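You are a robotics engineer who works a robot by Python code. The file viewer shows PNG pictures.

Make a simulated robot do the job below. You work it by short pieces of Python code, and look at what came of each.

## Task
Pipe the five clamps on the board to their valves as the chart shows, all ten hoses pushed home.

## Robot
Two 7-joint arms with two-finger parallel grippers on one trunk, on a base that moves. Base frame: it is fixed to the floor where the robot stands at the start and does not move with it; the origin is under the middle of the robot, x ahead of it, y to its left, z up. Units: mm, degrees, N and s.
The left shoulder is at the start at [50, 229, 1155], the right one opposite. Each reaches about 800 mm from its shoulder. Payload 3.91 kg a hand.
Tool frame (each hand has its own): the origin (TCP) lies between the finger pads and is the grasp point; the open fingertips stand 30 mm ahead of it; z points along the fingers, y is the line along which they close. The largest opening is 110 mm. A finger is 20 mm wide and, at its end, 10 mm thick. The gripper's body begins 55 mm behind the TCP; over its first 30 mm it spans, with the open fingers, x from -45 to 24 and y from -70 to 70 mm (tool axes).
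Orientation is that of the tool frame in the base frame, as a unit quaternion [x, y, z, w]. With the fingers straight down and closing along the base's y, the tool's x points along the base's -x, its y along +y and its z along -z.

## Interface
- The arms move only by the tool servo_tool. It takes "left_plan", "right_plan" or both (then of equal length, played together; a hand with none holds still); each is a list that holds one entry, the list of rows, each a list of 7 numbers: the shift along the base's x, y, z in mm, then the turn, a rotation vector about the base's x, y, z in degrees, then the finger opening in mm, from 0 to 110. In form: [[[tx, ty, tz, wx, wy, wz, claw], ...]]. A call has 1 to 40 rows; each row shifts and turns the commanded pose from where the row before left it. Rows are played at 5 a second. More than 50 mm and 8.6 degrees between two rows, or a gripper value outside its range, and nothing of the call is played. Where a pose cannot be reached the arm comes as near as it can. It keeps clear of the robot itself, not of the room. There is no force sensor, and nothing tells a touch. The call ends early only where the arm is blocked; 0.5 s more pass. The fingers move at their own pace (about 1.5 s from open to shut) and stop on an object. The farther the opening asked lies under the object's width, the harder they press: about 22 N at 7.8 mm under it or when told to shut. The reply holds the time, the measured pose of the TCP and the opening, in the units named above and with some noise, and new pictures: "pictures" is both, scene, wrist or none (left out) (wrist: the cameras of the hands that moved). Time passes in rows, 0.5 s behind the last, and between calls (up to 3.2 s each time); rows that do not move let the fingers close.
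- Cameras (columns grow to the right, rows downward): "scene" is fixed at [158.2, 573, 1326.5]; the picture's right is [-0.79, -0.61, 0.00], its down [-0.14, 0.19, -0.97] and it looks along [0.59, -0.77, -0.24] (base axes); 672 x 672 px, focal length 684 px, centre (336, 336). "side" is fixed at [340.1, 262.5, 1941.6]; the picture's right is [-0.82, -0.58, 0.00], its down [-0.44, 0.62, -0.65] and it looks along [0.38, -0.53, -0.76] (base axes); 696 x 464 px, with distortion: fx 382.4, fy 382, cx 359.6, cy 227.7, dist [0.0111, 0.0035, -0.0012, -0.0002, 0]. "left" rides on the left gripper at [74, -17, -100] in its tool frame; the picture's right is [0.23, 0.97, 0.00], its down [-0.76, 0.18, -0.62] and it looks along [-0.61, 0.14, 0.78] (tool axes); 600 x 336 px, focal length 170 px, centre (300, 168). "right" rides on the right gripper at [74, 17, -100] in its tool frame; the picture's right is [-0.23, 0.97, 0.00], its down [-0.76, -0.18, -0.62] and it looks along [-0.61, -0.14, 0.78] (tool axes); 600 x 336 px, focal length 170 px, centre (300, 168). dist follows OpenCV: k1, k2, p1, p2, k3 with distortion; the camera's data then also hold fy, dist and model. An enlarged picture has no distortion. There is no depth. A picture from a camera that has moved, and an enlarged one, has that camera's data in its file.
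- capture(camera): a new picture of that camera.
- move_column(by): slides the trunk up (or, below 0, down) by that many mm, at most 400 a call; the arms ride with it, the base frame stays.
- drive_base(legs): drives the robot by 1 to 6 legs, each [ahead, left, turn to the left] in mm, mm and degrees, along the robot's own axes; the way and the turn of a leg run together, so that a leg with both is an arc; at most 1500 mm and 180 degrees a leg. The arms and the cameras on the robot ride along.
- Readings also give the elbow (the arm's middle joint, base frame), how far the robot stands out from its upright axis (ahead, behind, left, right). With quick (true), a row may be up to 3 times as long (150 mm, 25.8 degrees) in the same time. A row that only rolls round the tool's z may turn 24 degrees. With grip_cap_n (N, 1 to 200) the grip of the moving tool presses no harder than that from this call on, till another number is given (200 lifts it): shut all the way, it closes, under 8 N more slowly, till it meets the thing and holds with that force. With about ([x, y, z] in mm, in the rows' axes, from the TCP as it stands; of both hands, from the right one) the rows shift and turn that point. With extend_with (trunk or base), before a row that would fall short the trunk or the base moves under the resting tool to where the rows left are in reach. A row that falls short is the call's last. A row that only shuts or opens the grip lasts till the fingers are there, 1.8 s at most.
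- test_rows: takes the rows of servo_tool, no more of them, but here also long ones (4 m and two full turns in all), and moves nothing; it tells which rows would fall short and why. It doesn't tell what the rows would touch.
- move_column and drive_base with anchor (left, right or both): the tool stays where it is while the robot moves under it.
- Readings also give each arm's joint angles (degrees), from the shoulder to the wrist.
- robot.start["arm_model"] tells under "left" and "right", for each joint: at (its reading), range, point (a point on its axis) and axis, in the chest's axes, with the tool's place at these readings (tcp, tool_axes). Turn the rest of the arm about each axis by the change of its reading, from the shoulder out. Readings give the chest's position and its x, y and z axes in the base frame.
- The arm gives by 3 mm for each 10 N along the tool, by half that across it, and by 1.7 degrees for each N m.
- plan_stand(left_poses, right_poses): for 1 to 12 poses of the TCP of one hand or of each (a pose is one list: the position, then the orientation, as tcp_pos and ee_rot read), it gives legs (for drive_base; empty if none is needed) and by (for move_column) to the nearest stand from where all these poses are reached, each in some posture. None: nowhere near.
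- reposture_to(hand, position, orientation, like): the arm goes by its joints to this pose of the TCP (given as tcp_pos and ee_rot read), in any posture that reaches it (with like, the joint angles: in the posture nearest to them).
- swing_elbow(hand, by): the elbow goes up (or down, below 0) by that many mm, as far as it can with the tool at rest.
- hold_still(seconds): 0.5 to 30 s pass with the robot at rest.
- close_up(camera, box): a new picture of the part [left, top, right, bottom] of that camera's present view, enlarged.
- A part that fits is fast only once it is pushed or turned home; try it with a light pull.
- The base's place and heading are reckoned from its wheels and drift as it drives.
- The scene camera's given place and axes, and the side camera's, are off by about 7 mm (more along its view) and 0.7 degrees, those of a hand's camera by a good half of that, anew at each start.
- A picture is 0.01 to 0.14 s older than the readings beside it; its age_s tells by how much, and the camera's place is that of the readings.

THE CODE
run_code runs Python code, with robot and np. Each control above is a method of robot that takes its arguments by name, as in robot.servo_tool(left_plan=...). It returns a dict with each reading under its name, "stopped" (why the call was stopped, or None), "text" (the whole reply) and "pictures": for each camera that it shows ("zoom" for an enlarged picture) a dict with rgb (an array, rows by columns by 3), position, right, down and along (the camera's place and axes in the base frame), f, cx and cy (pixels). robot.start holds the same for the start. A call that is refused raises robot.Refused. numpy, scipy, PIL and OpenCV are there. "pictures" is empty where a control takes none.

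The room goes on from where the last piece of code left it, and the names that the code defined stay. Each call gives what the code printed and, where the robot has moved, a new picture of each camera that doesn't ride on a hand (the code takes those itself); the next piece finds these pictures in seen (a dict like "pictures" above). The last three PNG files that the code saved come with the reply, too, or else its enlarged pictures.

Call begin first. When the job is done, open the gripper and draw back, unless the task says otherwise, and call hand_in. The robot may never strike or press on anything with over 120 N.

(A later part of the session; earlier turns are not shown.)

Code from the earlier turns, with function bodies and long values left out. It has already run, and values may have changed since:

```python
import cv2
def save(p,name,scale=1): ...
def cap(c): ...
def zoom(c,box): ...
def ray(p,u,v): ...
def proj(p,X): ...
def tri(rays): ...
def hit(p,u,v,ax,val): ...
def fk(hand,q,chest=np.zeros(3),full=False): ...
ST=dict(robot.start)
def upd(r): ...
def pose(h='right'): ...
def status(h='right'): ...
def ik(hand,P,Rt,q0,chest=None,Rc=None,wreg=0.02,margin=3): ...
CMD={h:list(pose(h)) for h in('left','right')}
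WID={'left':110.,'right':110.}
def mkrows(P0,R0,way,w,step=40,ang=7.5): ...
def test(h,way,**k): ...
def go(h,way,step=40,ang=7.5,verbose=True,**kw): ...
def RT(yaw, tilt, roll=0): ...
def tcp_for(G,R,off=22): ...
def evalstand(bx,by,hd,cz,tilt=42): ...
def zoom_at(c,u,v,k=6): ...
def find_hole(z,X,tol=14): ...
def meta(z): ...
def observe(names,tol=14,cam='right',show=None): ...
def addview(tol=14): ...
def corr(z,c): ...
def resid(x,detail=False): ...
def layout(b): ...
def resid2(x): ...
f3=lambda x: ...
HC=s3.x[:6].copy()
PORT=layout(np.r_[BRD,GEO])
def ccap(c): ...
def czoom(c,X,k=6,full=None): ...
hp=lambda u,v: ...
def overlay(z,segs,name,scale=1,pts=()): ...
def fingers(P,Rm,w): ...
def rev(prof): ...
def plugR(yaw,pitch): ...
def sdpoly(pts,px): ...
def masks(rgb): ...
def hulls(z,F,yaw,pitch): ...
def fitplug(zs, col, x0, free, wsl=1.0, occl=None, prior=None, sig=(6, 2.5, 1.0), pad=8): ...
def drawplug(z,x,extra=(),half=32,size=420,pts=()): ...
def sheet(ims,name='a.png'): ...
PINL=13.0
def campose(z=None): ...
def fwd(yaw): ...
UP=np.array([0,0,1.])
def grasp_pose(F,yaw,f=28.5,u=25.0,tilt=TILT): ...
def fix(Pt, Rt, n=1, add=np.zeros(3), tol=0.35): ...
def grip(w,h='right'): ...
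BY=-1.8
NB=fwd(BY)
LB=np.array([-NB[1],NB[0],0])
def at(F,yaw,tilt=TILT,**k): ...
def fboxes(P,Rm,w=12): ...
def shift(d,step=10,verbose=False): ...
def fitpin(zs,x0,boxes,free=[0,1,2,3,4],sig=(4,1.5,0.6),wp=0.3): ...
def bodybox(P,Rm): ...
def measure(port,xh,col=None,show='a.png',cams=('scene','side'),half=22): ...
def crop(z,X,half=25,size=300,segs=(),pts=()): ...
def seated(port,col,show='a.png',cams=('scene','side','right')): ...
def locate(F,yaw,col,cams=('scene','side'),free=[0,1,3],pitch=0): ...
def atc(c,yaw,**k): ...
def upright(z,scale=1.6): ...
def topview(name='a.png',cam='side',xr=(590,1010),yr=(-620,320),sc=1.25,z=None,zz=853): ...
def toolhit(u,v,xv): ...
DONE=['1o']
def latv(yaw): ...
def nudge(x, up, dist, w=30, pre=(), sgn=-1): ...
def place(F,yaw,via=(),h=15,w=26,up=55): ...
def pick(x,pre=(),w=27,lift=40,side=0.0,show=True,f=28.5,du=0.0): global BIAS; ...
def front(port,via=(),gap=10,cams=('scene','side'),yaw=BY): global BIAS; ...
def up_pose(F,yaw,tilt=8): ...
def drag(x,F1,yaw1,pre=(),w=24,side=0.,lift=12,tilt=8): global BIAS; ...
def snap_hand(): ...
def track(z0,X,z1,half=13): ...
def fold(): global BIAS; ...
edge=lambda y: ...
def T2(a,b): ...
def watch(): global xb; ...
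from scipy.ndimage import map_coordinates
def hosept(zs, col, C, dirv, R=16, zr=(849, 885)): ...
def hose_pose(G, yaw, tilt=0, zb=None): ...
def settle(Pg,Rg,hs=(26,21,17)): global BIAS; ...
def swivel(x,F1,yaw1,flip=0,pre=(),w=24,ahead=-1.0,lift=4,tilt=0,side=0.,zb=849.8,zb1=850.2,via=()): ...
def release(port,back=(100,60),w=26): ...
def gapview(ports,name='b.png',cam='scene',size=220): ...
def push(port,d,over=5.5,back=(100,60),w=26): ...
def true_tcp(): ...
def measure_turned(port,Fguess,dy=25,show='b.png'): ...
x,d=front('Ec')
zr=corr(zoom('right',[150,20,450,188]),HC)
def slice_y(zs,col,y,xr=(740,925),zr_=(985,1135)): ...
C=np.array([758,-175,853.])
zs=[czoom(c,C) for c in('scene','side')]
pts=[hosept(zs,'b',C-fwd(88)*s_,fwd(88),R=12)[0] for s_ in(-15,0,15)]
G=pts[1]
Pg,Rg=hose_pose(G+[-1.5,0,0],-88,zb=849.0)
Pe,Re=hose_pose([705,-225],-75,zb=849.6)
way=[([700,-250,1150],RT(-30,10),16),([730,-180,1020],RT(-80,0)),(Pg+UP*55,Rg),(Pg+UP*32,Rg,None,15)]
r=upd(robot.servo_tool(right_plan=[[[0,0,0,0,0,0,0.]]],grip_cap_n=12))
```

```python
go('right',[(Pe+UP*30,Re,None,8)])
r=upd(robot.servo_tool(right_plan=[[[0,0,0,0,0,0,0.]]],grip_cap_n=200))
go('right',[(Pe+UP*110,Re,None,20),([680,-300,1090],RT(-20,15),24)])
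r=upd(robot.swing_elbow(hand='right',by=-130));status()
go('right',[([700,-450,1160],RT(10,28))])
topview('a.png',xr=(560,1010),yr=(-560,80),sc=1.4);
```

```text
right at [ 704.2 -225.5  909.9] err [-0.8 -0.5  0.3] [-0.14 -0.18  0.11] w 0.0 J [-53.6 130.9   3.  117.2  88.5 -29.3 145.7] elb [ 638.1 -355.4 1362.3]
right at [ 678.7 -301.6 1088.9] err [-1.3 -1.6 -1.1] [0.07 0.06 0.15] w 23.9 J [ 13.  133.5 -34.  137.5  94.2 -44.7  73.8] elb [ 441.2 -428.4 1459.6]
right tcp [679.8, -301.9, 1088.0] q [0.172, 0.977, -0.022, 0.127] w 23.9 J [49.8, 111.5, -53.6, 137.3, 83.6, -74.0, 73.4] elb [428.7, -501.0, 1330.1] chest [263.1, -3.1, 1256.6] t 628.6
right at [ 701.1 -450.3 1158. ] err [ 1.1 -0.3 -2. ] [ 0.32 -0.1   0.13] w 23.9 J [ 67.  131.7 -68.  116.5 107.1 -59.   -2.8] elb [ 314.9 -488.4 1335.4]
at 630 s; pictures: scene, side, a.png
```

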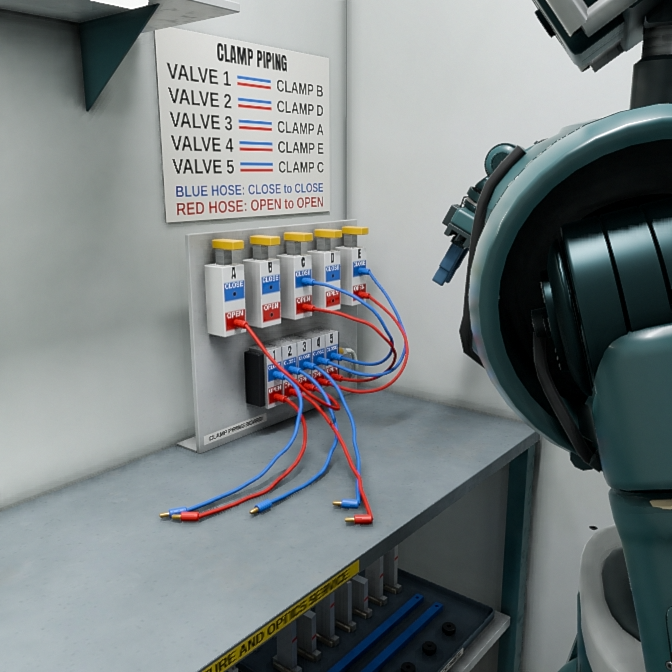

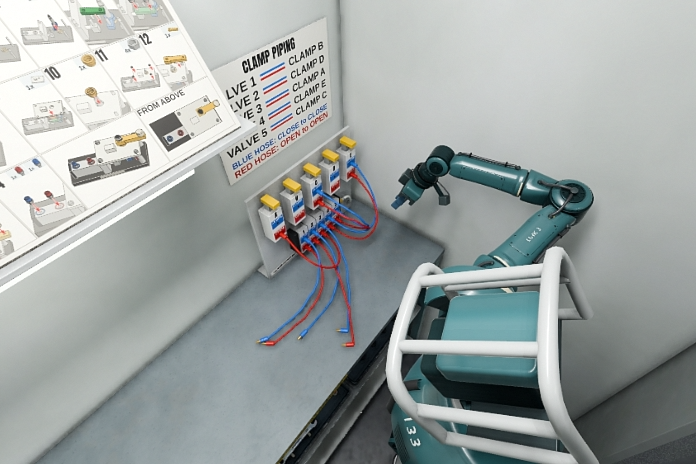

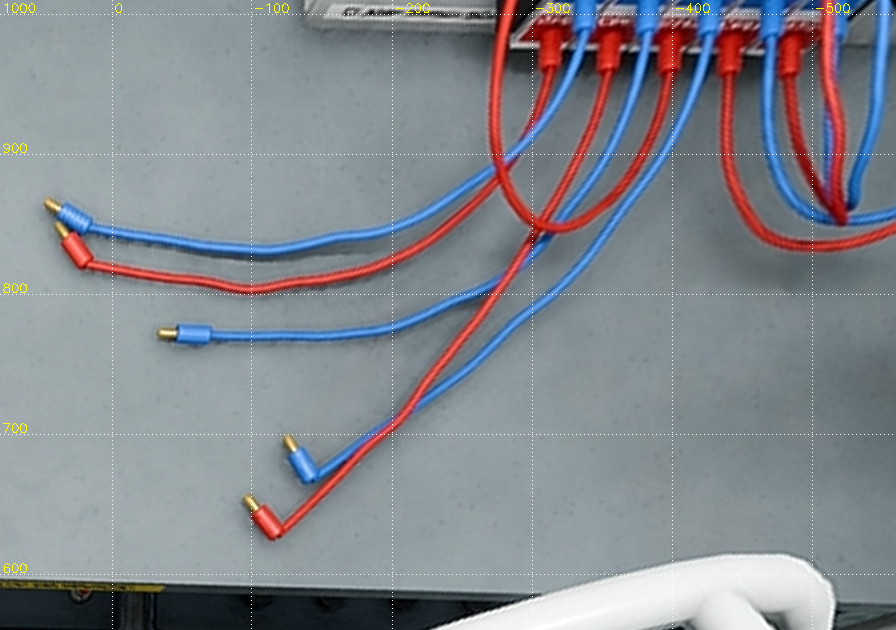

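```python
xr,cr,zs=locate([644,-104],42,'r');xb,cb,zs2=locate([688,-130],32,'b');print(xr,cr,xb,cb);assert cr<120 and cb<120
swivel(xr,[722,-22],105,ahead=-3,lift=35,pre=[([660,-250,1080],RT(30,10)),([650,-130,990],RT(42,0))])
go('right',[([700,-150,1050],RT(60,0))],step=35,verbose=False)
xb,cb,zs2=locate(xb[:2],xb[3],'b',('scene','right'));print(xb,cb)
sheet([drawplug(z,xb,size=300,half=45) for z in zs2],'b.png')
```

```text
[ 646.19 -102.88  854.8    40.08    0.  ] 62.87738760716749 [ 687.9  -130.19  854.8    32.24    0.  ] 99.41504666821537
right at [ 643.8 -106.8  911.2] err [-0.1  -1.99 -0.6 ] [0.07 0.15 0.27] w 23.9 J [ 39.3  59.6 -65.8 126.4  58.5 -87.   42.2] elb [ 588.1 -401.5 1125.8]
bias [-0.8  -0.47 -0.15]
down err [ 0.8  -1.09 -0.2 ]
width 11.7
right at [722.8 -24.4 880.4] err [0.02 0.5  0.2 ] [ 0.32  0.04 -0.21] w 11.7 J [ 52.2  42.  -74.7 101.1  61.1 -84.2 -27.7] elb [ 644.2 -313.5 1109. ]
[ 687.36 -131.34  854.8    30.82    0.  ] 111.84853847102491
at 646 s; pictures: scene, side, b.png
```

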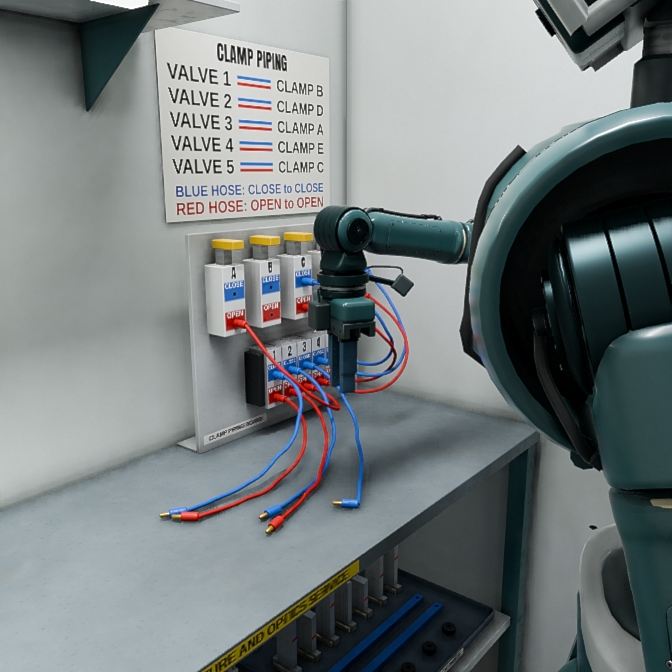

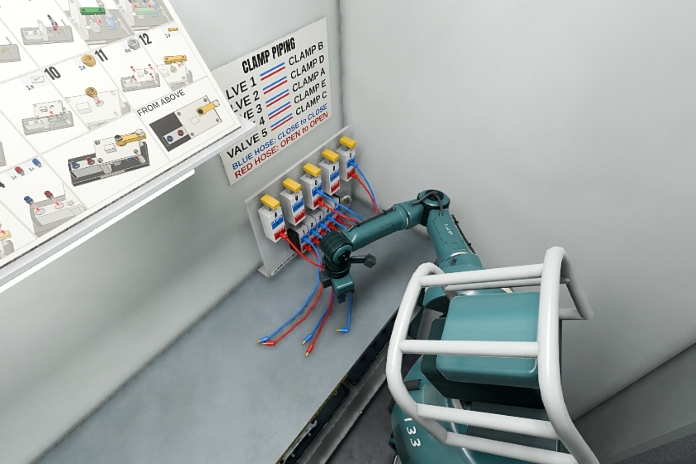

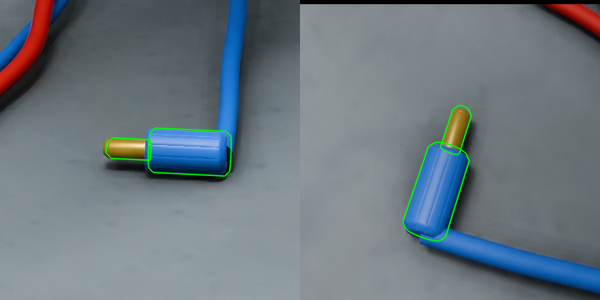

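```python
swivel(xb,[666,-119],100,ahead=-3,lift=4,pre=[([690,-135,990],RT(35,0))])
go('right',[([660,-290,1070],RT(60,25))],step=35,verbose=False)
x,cst,zs=locate([666,-119],98,'b',('scene','side','right'));print(x,cst)
sheet([drawplug(z,x,size=300,half=45) for z in zs],'b.png')
```

```text
right at [ 683.8 -133.   912.1] err [-0.98 -0.12  0.3 ] [ 0.03 -0.11 -0.08] w 24.0 J [ 42.8  63.8 -66.3 120.7  63.2 -83.1  43.9] elb [ 587.6 -414.1 1149.4]
bias [-0.66  0.93  0.31]
down err [ 0.62 -1.22  0.  ]
width 11.6
right at [ 666.9 -122.5  880.5] err [ 0.38 -0.55  0.3 ] [ 0.01 -0.16  0.23] w 11.6 J [ 45.7  61.9 -76.4 119.4  59.4 -77.6 -21.3] elb [ 594.1 -406.6 1141.5]
[ 665.72 -118.39  854.8   100.92    0.  ] 64.61080784212832
at 659 s; pictures: scene, side, b.png
```

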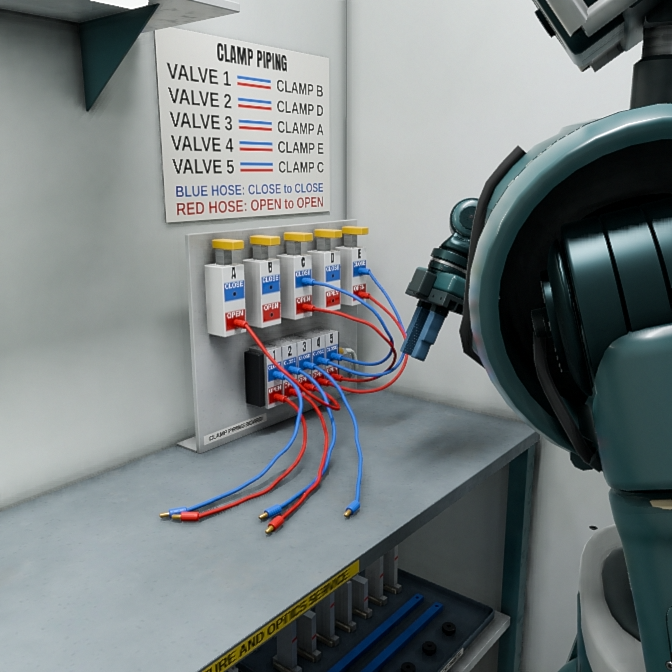

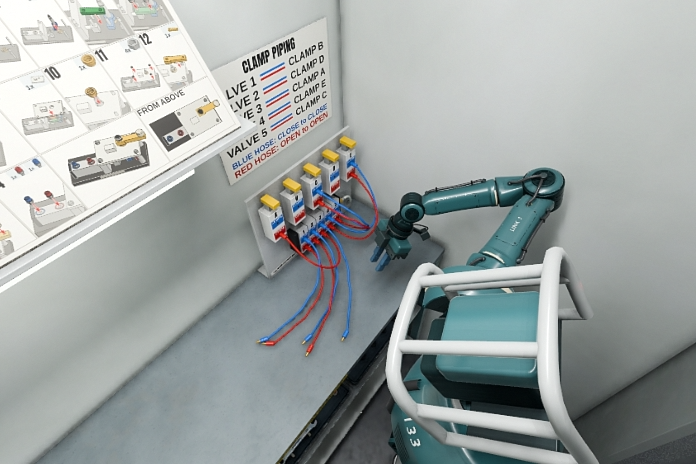

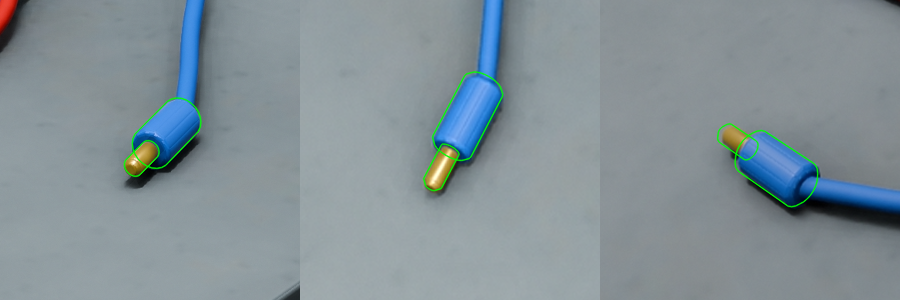

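```python
pre=[([670,-190,990],RT(95,38))]
via=[at([665,-190,950],75),at([710,-240,1060],40),at([810,-210,1130],10)]
r=test('right',pre+[at(x[:3]+UP*55,x[3]),at(x[:3],x[3])]+via+[at(PORT['Ac'],BY)]);assert 'every row' in r['text']
pick(x,pre=pre,lift=30,f=29.8,w=24,du=-0.4);fold()
x,d=front('Ac',via=via);fold()
off=measure_turned('Ac',x[:3].copy())
x,d=measure('Ac',np.r_[CMD['right'][0]+off,BY,0])
print('from turned',CMD['right'][0]+off+NB*PINL-PORT['Ac'])
```

```text
every row is in reach
right at [ 673.1 -146.8  910.8] err [ 1.73  0.85 -0.6 ] [0.23 0.09 0.09] w 24.2 J [ 52.2  82.5 -88.2 113.8 112.4 -38.6 -73.1] elb [ 542.5 -470.5 1214.5]
bias [ 1.15 -0.28 -1.03] down err [ 2.13 -0.25  1.  ]
width 11.5
right at [ 869.1 -187.  1144.2] err [ 1.97 -0.38 -2.15] [ 0.01 -0.07  0.35] w 11.5 J [ 54.8  66.9 -40.1 114.2  51.4 -90.6  56. ] elb [ 597.9 -417.6 1193. ]
tip gap 10.00 left -0.14 up 0.93 yaw -1.8 pitch 0.1 cost 0.2 F-TCP [ 31.03  -0.88 -26.23]
bias [ 2.23 -0.34 -1.95] F-trueTCP [ 28.8   -0.53 -24.29]
turned: F-cmd [ 30.14   0.47 -23.5 ] [22.75 -1.03] 3.3897315524121727 read-cmd [-0.62  0.37  1.27]
back: read-cmd [-2.07  0.06  1.68]
tip gap 9.46 left 0.14 up 2.26 yaw -1.8 pitch 0.0 cost 0.1 F-TCP [ 29.35  -0.28 -22.95]
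from turned [-8.66  1.18  1.7 ]
at 678 s; pictures: scene, side, p.png, b.png, a.png
```

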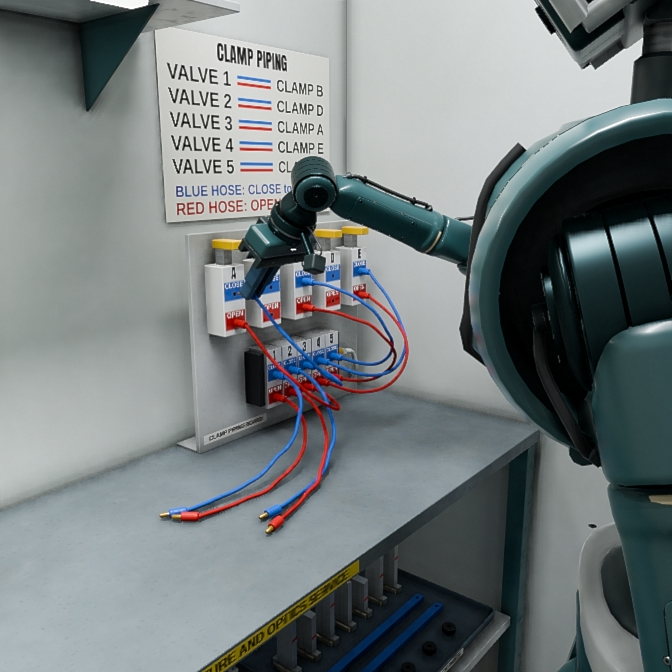

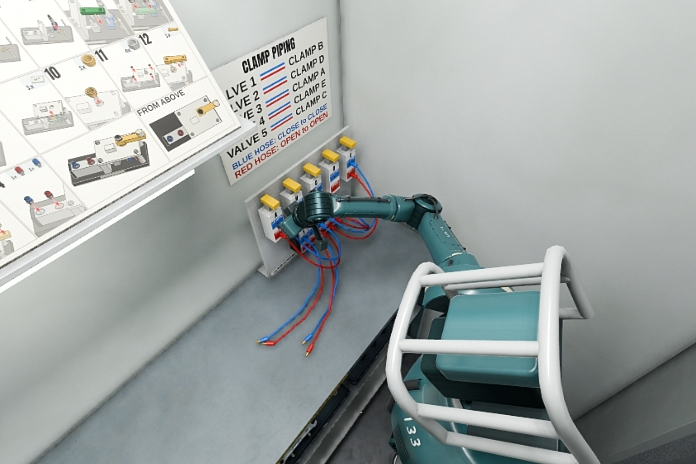

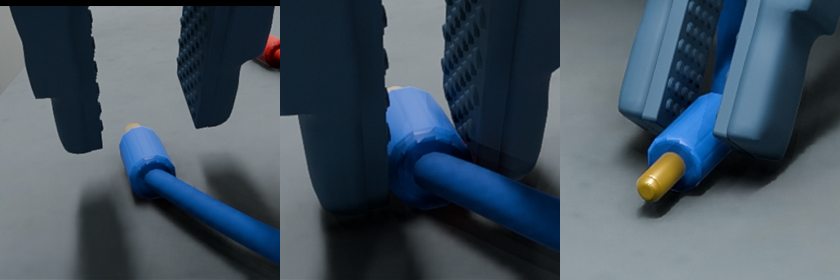

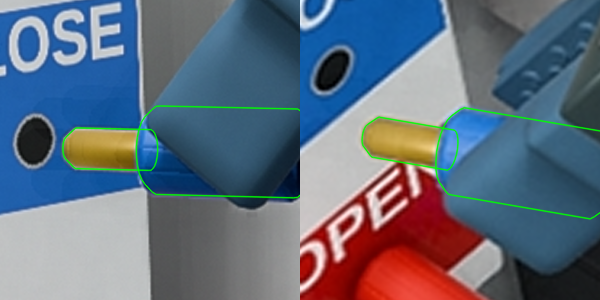

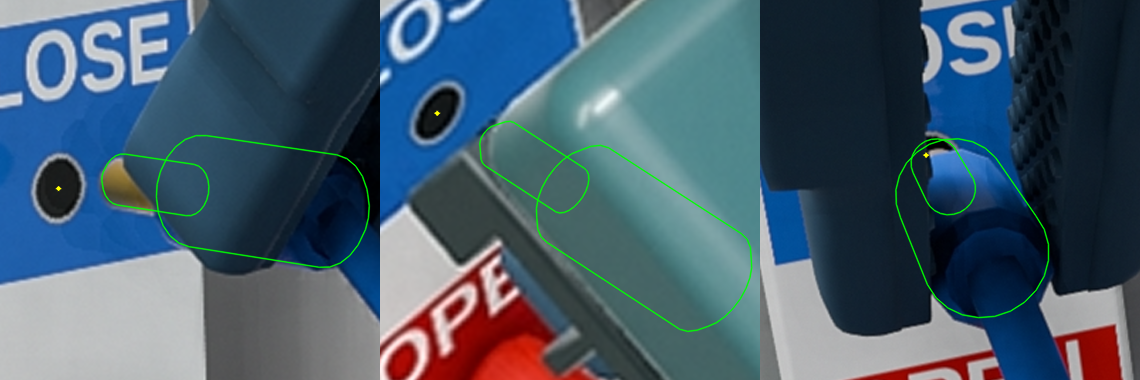

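```python
d=-NB*9.2+LB*0.5+UP*1.8
if push('Ac',d):
    go('right',[([760,-330,1210],RT(5,32)),([700,-450,1170],RT(10,28))],step=35)
    topview('a.png',xr=(640,1010),yr=(-560,80),sc=1.4);gapview(['Ac','Ao','Cc'],size=220)
```

```text
cmd depth 4.5 true 3.50 up 0.31 readdefl -2.2
  cmd depth 18.5 true 13.56 up 0.88 readdefl -5.2
  cmd depth 12.8 true 12.86 up 0.29 readdefl 0.3
  cmd depth 10.6 true 12.52 up 0.07 readdefl 2.4
  cmd depth 12.8 true 12.17 up -0.14 readdefl 0.2
Ac home and holds
right at [ 697.4 -450.7 1172.5] err [-2.6 -0.7  2.5] [-0.18 -0.37  0.35] w 25.7 J [ 69.6 131.4 -66.1 116.4 106.3 -63.1  -1.9] elb [ 309.9 -492.4 1328.3]
at 687 s; pictures: scene, side, s.png, a.png, b.png
```

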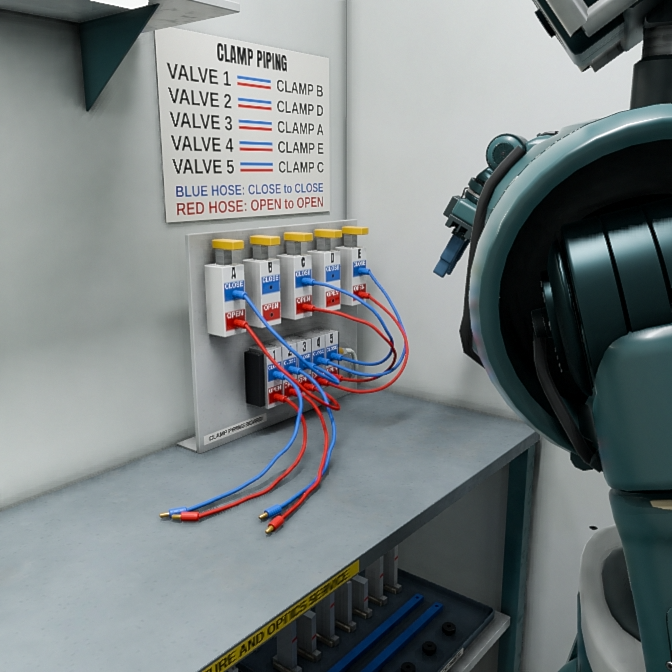

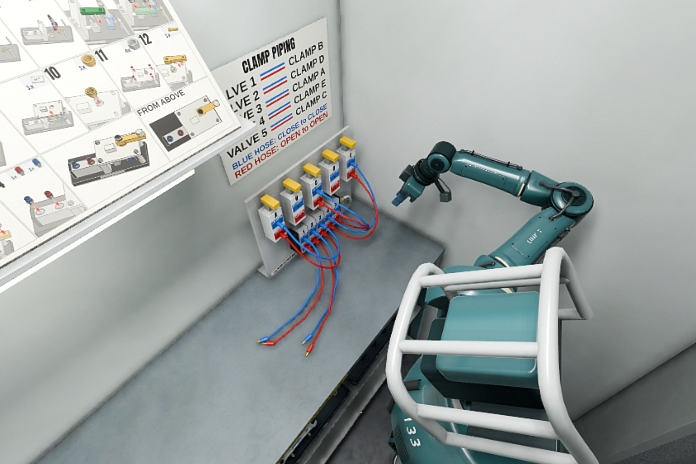

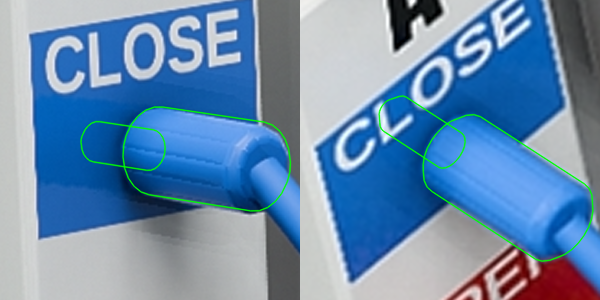

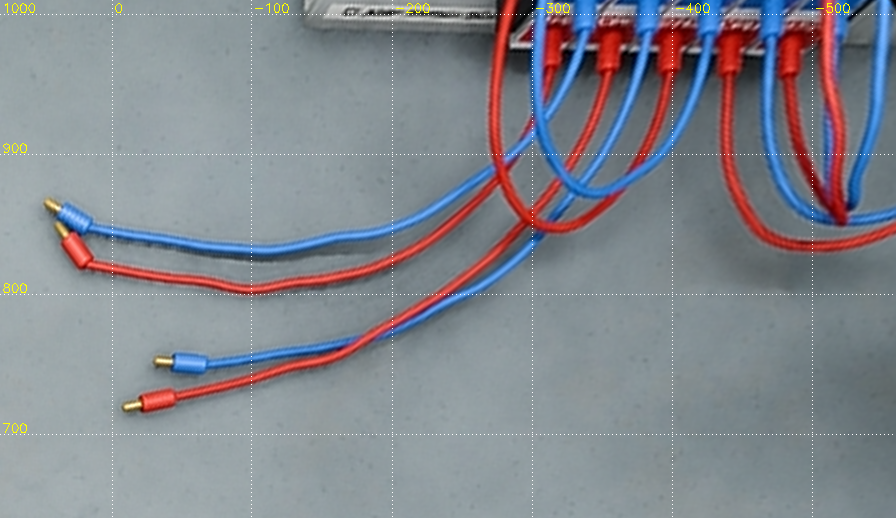

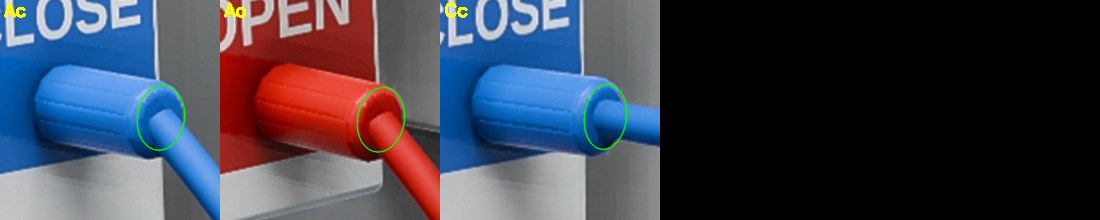

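```python
x,cst,zs=locate([722,-22],103,'r');print(x,cst);assert cst<120
pre=[([660,-250,1100],RT(55,35)),([700,-80,1000],RT(95,38))]
via=[at([700,-90,930],85),at([680,-250,980],45),at([705,-380,1060],10),at([790,-441,1105],-2),at([860,-441,1090],-2)]
r=test('right',pre+[at(x[:3]+UP*55,x[3]),at(x[:3],x[3])]+via+[at(PORT['Do'],BY)]);assert 'every row' in r['text']
pick(x,pre=pre,lift=30,f=29.8,w=23,side=1.5,du=-0.4);fold()
go('right',via[:3],step=18,ang=5)
save(zoom('scene',[220,220,500,500]),'b.png')
```

```text
[721.39 -19.71 854.8  102.15   0.  ] 14.529614356669152
every row is in reach
right at [728.1 -47.8 913.6] err [1.9  1.36 2.2 ] [0.18 0.26 0.13] w 22.7 J [ 62.7  63.3 -91.4 102.8 106.6 -42.1 -59.6] elb [ 615.4 -402.5 1180.9]
bias [-0.2   0.48  1.28] down err [ 0.7  -1.44 -0.7 ]
width 11.6
right at [ 675.9 -384.7 1086. ] err [-1.03  0.25  1.  ] [ 0.04 -0.32 -0.17] w 11.6 J [ 66.  136.8 -85.8 135.9  81.8 -31.5  17.5] elb [ 289.9 -480.7 1340.6]
at 701 s; pictures: scene, side, p.png, b.png
```

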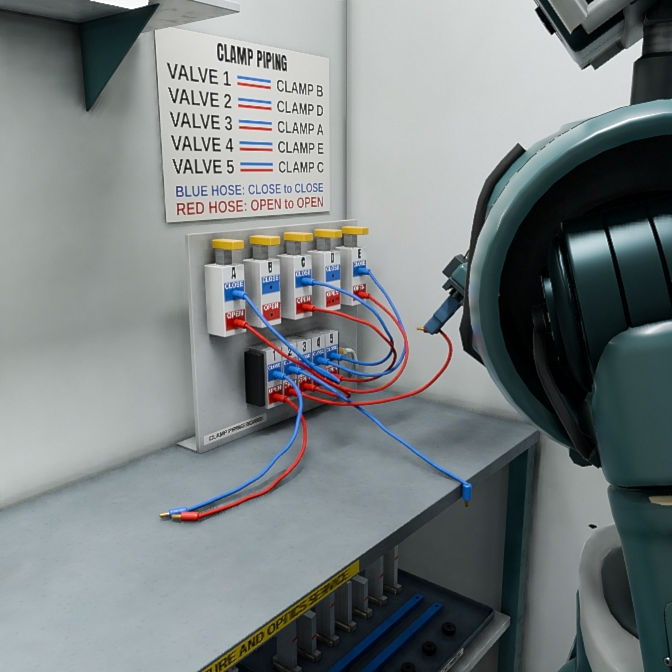

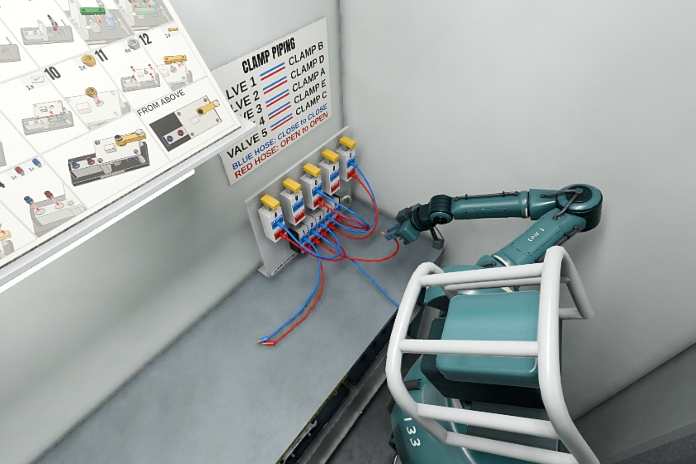

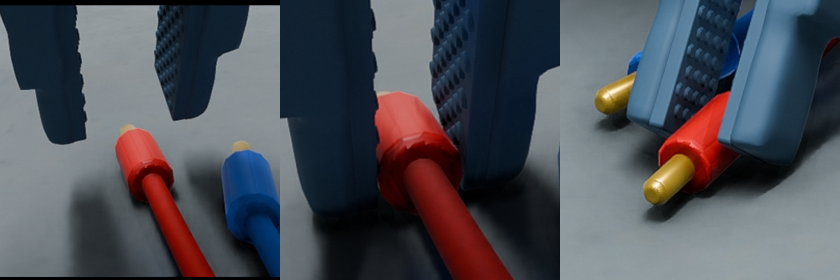

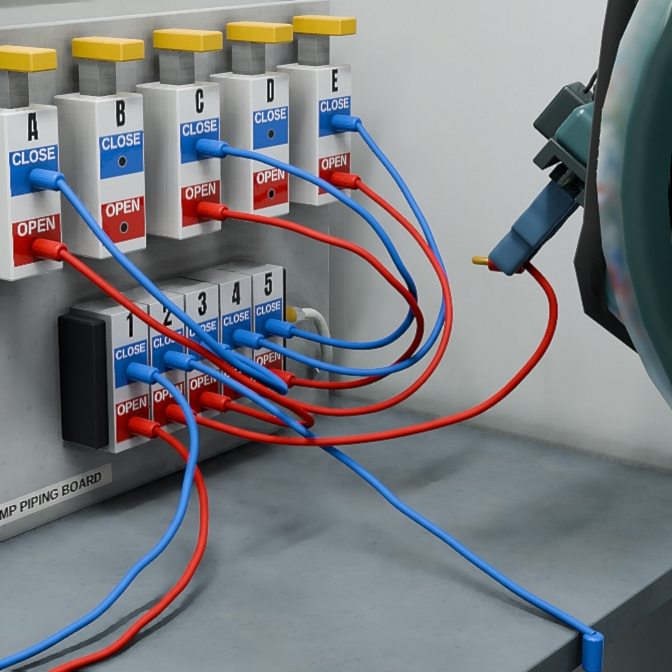

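```python
status()
print(via)
```

```text
right tcp [675.9, -384.7, 1086.0] q [-0.081, 0.941, 0.028, 0.327] w 11.6 J [66.0, 136.8, -85.8, 135.9, 81.8, -31.5, 17.5] elb [289.9, -480.7, 1340.6] chest [262.6, -3.0, 1254.9] t 700.8
[(array([ 697.52, -118.39,  955.  ]), array([[-0.07, -1.  ,  0.05],
       [-0.79,  0.09,  0.61],
       [-0.62,  0.  , -0.79]])), (array([ 659.85, -270.15, 1005.  ]), array([[-0.56, -0.71,  0.44],
       [-0.56,  0.71,  0.44],
       [-0.62,  0.  , -0.79]])), (array([ 676.93, -384.95, 1085.  ]), array([[-0.78, -0.17,  0.61],
       [-0.14,  0.98,  0.11],
       [-0.62,  0.  , -0.79]])), (array([ 761.52, -440.01, 1130.  ]), array([[-0.79,  0.03,  0.62],
       [ 0.03,  1.  , -0.02],
       [-0.62,  0.  , -0.79]])), (array([ 831.52, -440.01, 1115.  ]), array([[-0.79,  0.03,  0.62],
       [ 0.03,  1.  , -0.02],
       [-0.62,  0.  , -0.79]]))]
at 701 s; pictures: none, as the robot has not moved
```

```python
x,d=front('Do',via=via[3:]);fold();status();print(x,d)
```

```text
right at [ 859.7 -438.2 1099.5] err [-0.08  0.32  1.15] [-0.16  0.19 -0.19] w 11.6 J [ 57.8 104.6 -66.   99.8  80.4 -46.2  26.2] elb [ 452.5 -503.  1288.7]
tip gap 11.97 left 0.35 up -0.13 yaw -2.1 pitch -0.9 cost 5.7 F-TCP [ 26.72   0.13 -25.3 ]
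bias [-0.13  0.05 -0.18] F-trueTCP [ 26.85   0.08 -25.12]
right tcp [887.4, -438.8, 1099.0] q [0.015, 0.946, -0.006, 0.324] w 11.6 J [57.9, 99.3, -63.6, 93.6, 80.2, -48.6, 23.6] elb [474.4, -497.5, 1276.0] chest [262.3, -2.4, 1251.7] t 706.4
[ 914.61 -439.32 1073.23   -2.11   -0.94] [-11.95   0.72  -0.13]
at 706 s; pictures: scene, side, a.png
```

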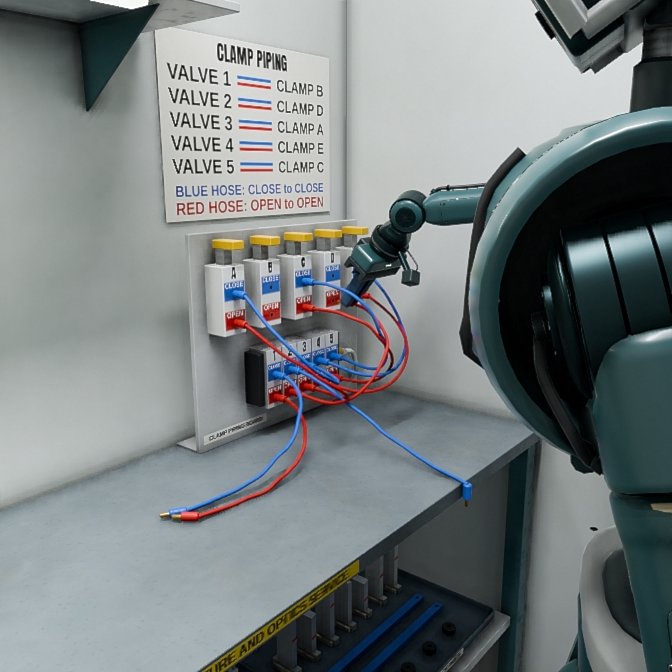

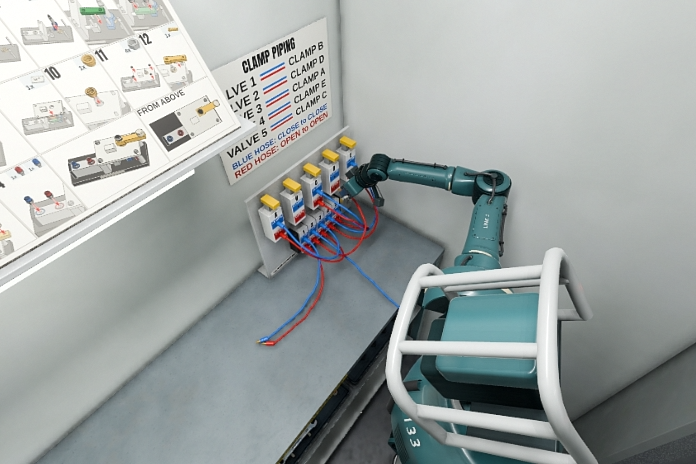

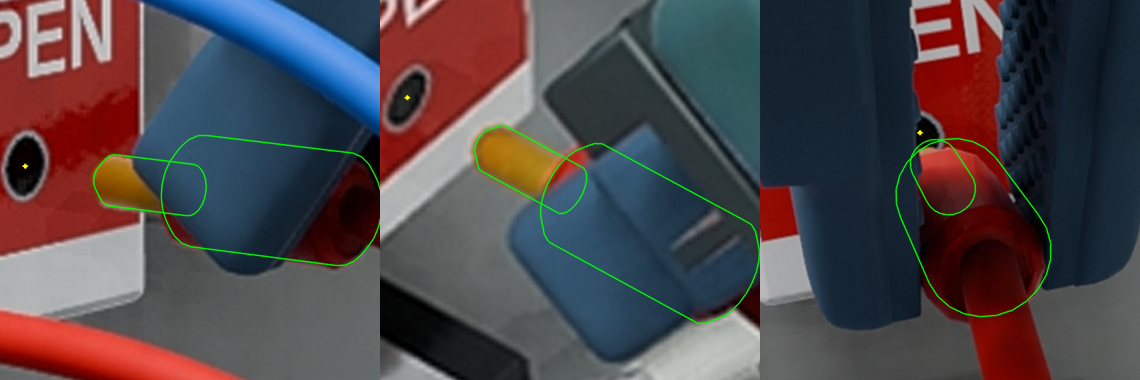

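```python
ok=push('Do',d);status()
if ok:
    DONE.append('Do');gapview(['Do'])
```

```text
cmd depth 4.5 true 2.54 up 0.34 readdefl -2.8
time_s: 709.5
left_tcp_pos: [287.8, 475.2, 551.0]
left_ee_rot: [-0.128, 0.98, 0.154, 0.017]
left_width: 110.0
left_joint angles: [-16.0, 18.2, 0.4, 57.0, 0.3, -36.0, -0.3]
left_elbow: [138.2, 299.5, 960.9]
right_tcp_pos: [910.0, -440.7, 1099.2]
right_ee_rot: [0.013, 0.947, -0.005, 0.32]
right_width: 11.6
right_joint angles: [58.6, 93.5, -61.1, 86.4, 80.2, -51.9, 19.7]
right_elbow: [501.9, -489.9, 1261.3]
right joints allow a turn about the tool's z of: [150.0, -190.0]
trunk travel left (down, up): [-474.0, 29.0]
robot x, y, heading: [263.3, -4.2, 21.0]
stands out: [484.0, 295.0, 511.0, 683.0]
chest position: [261.5, -2.1, 1252.5]
chest axes: [[0.9366, 0.3503, 0.0017], [-0.3503, 0.9366, -0.0011], [-0.002, 0.0004, 1.0]]
  cmd depth 18.5 true 12.06 up 0.73 readdefl -8.2
  cmd depth 11.3 true 11.44 up -0.55 readdefl -1.3
  cmd depth 9.1 true 10.85 up -0.87 readdefl 2.2
  cmd depth 11.3 true 10.65 up -1.32 readdefl -0.1
Do home and holds
right tcp [811.1, -436.9, 1157.9] q [0.014, 0.945, -0.006, 0.327] w 26.8 J [65.5, 114.0, -64.9, 109.1, 85.1, -53.5, 24.4] elb [404.0, -506.0, 1312.2] chest [263.8, -3.4, 1257.4] t 713.5
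at 713 s; pictures: scene, side, s.png, b.png
```

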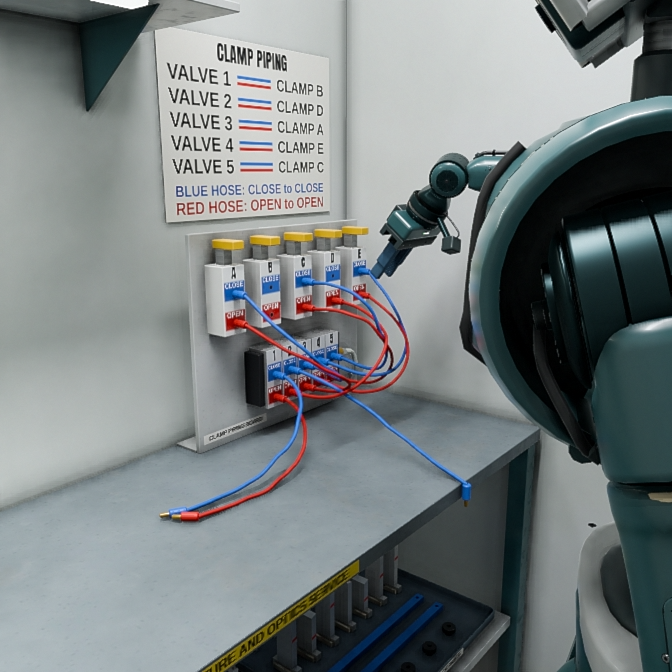

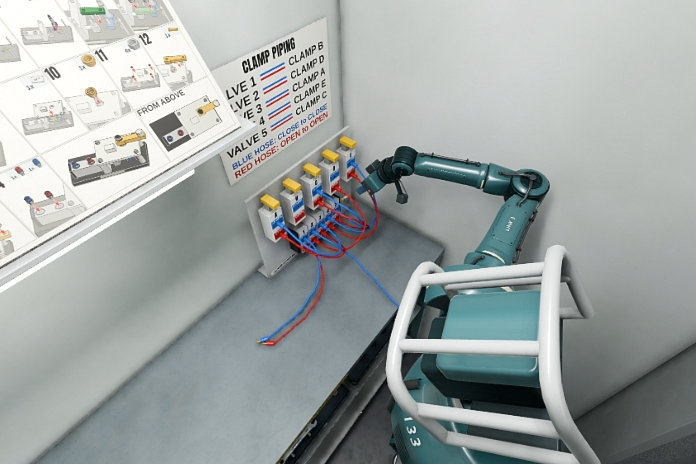

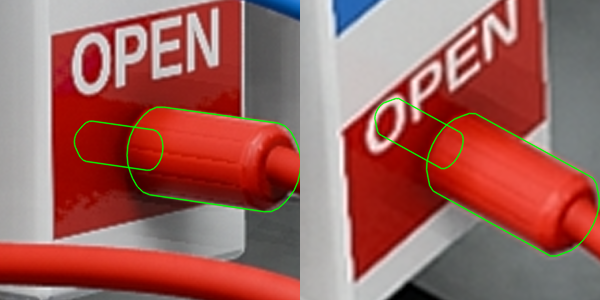

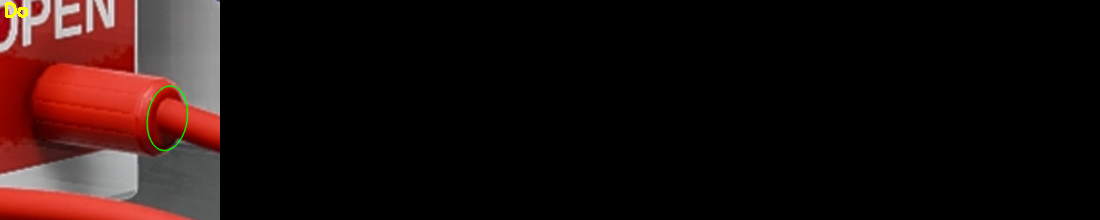

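```python
gapview(['Co','Do','Eo','Ao'],size=280)
z=zoom('scene',[400,420,512,532]);save(z['rgb'],'a.png') if isinstance(z,dict) else None
```

```text
at 713 s; pictures: b.png, a.png
```

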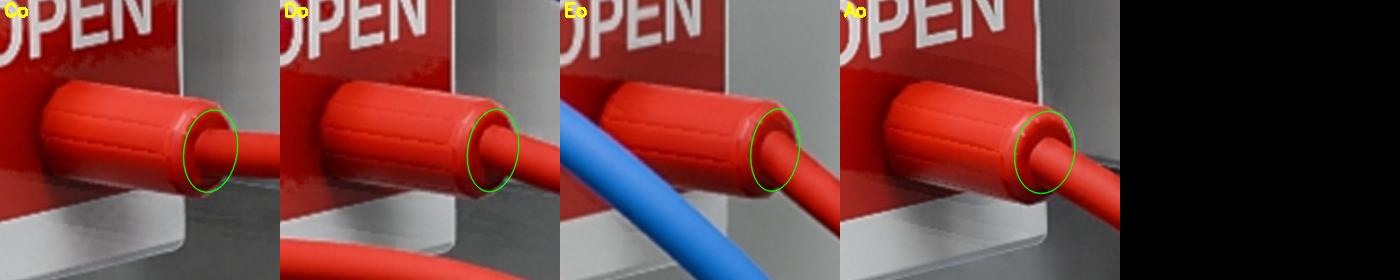

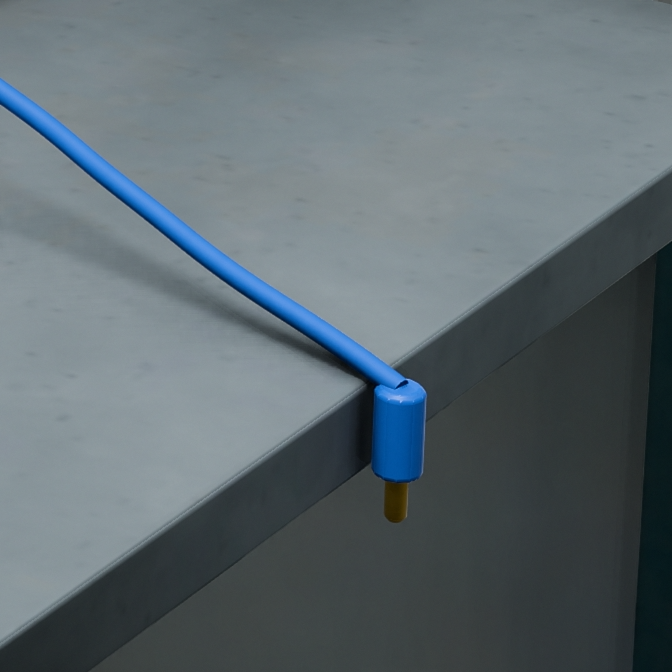

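```python
z1=zoom('scene',[255,290,425,460]);z2=zoom('side',[285,185,405,305])
save(z1['rgb'],'a.png');save(z2['rgb'],'b.png')
for k in ['1c','2c','2o','3c','3o','5c','Dc','Do','Bo','Bc']: print(k,PORT[k])
```

```text
1c [ 944.34 -276.59  965.15]
2c [ 943.17 -316.57  965.15]
2o [ 943.17 -316.57  923.15]
3c [ 942.01 -356.55  965.15]
3o [ 942.01 -356.55  923.15]
5c [ 939.67 -436.52  965.15]
Dc [ 939.55 -440.52 1121.15]
Do [ 939.55 -440.52 1073.15]
Bo [ 944.46 -272.59 1073.15]
Bc [ 944.46 -272.59 1121.15]
at 713 s; pictures: a.png, b.png
```

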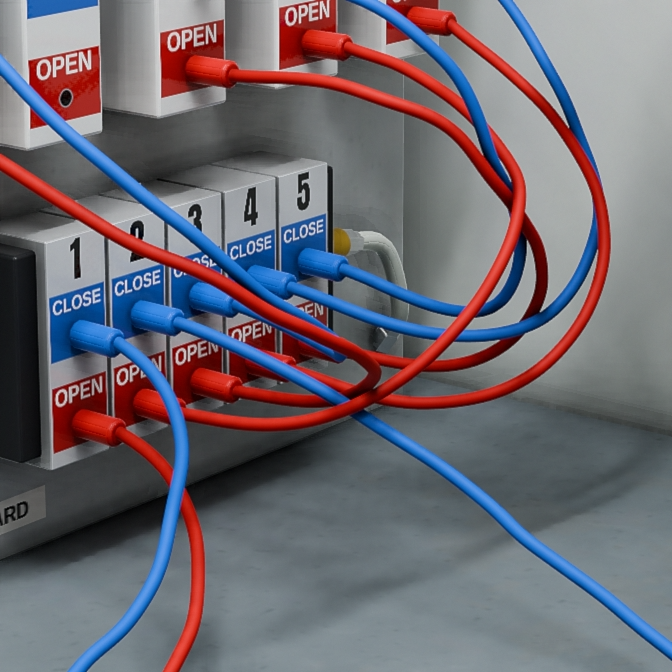

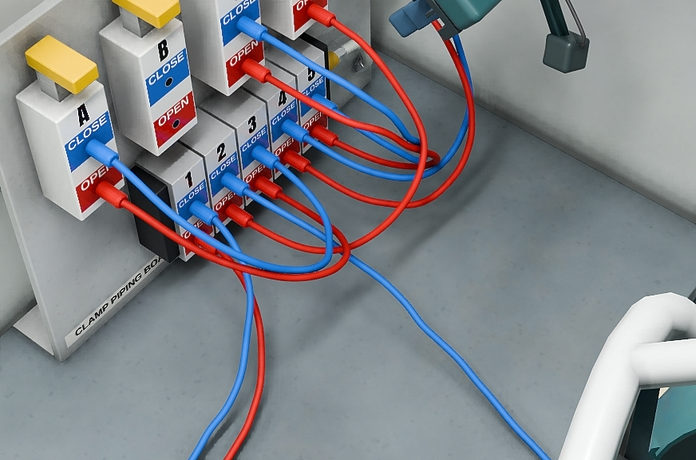

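```python
way=[([730,-430,1150],RT(0,25),24),([650,-340,1040],RT(0,5)),([625,-290,945],RT(0,0))]
r=test('right',way);print(r['text'][:300])
if 'every row' in r['text']:
    go('right',way,step=30);upd(robot.hold_still(seconds=0.5))
    zs=[czoom('scene',[610,-290,855],k=5),czoom('right',[610,-290,855],k=3)]
    sheet([cv2.resize(z['rgb'],(int(z['rgb'].shape[1]*480/z['rgb'].shape[0]),480)) for z in zs],'a.png')
    for xx in (595,605,615,625,635,650): print(hosept(zs,'b',[xx,-290],[1,0,0],R=30,zr=(849,890)))
```

```text
every row is in reach
every row is in reach
right at [ 624.5 -289.9  945.1] err [-0.5  0.1  0.1] [ 0.   -0.11  0.  ] w 23.7 J [ 46.2 101.9 -80.4 133.6  71.6 -60.3  57.9] elb [ 468.4 -497.7 1290.3]
(array([ 595. , -304.5,  854.5]), 4.4)
(array([ 605. , -306.5,  857. ]), 4.4)
(array([ 615. , -308.5,  859. ]), 4.4)
(array([ 625. , -310.5,  861. ]), 4.2)
(array([ 635. , -312. ,  863.5]), 4.4)
(array([ 650. , -295.5,  882.5]), 0.9)
at 717 s; pictures: scene, side, a.png
```

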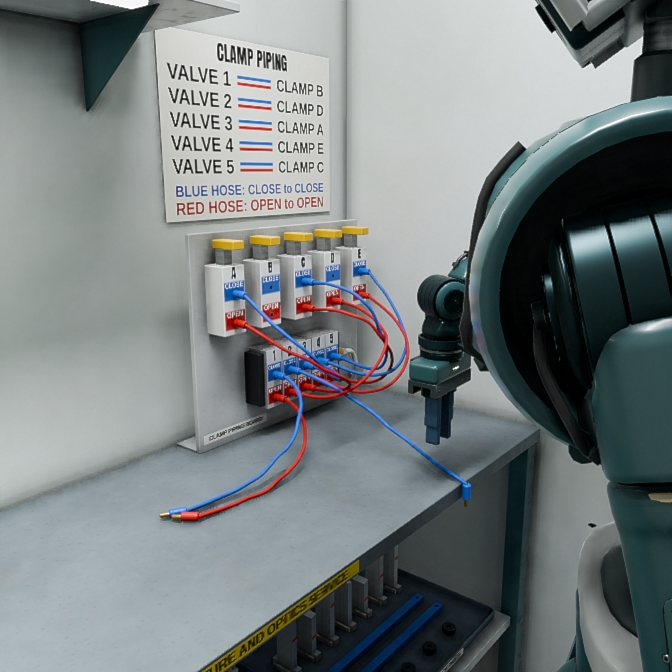

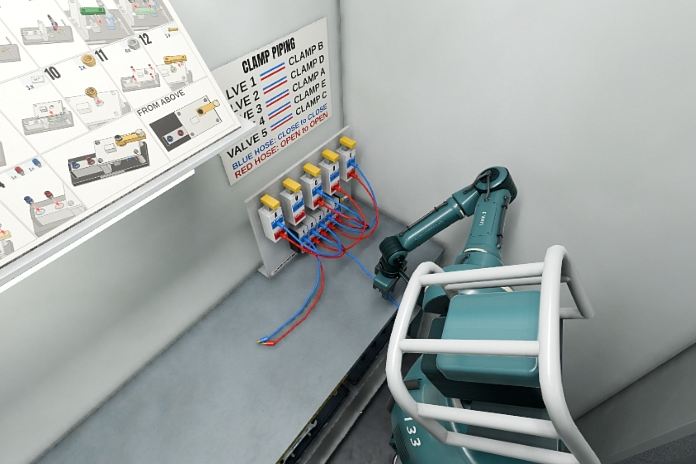

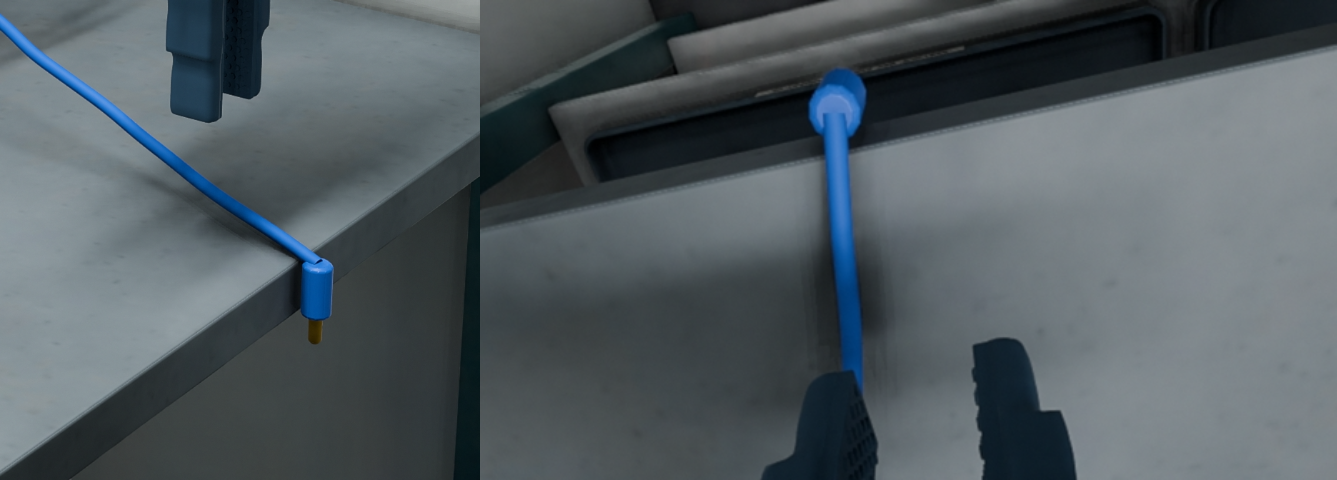

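```python
Pg,Rg=hose_pose([605,-306.5],-11,0,850.5)
dv=fwd(128)
P0,R0=hose_pose((np.array([670,-93,0])-27*dv)[:2],128-180,0,850.5)
P1,R1=hose_pose((np.array([666,-132,0])-27*dv)[:2],128-180,0,850.5)
Pm,Rm=hose_pose([630,-215],-32,0,850.5)
way=[(Pg+UP*32,Rg),(Pg,Rg),(Pg+UP*45,Rg),(Pm+UP*45,Rm),(P0+UP*45,R0),(P1,R1),(P1+UP*60,R1)]
r=test('right',way);print(r['text'][:300])
if 'every row' in r['text']:
    go('right',[(Pg+UP*32,Rg,24)],step=20);settle(Pg,Rg)
    go('right',[(Pg+UP*12,Rg),(Pg,Rg)],step=7);wd=grip(0);print(wd)
    if 3<wd<8:
        go('right',[(Pg+UP*45,Rg)],step=10)
    zs=[czoom('scene',[600,-300,880],k=5),czoom('right',[600,-300,880],k=3)]
    sheet([cv2.resize(z['rgb'],(int(z['rgb'].shape[1]*480/z['rgb'].shape[0]),480)) for z in zs],'a.png')
```

```text
every row is in reach
every row is in reach
right at [ 604.8 -308.5  913.3] err [-0.2 -2.   0.8] [-0.03 -0.34 -0.02] w 23.7 J [ 42.7 102.6 -86.4 132.2  64.9 -52.5  70.2] elb [ 468.6 -496.6 1290.3]
bias [ 0.09  0.11 -0.38]
right at [ 604.3 -307.1  881.1] err [-0.7 -0.6  0.6] [-0.02 -0.23  0.09] w 23.7 J [ 40.3  97.8 -89.1 128.3  59.7 -49.3  73.5] elb [ 483.  -493.6 1273.3]
5.3
right at [ 603.8 -308.1  926.3] err [-1.2 -1.6  0.8] [-0.02 -0.23 -0.02] w 5.3 J [ 46.2 104.3 -87.3 133.8  67.  -54.6  68.7] elb [ 460.5 -498.9 1294.3]
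at 723 s; pictures: scene, side, a.png
```

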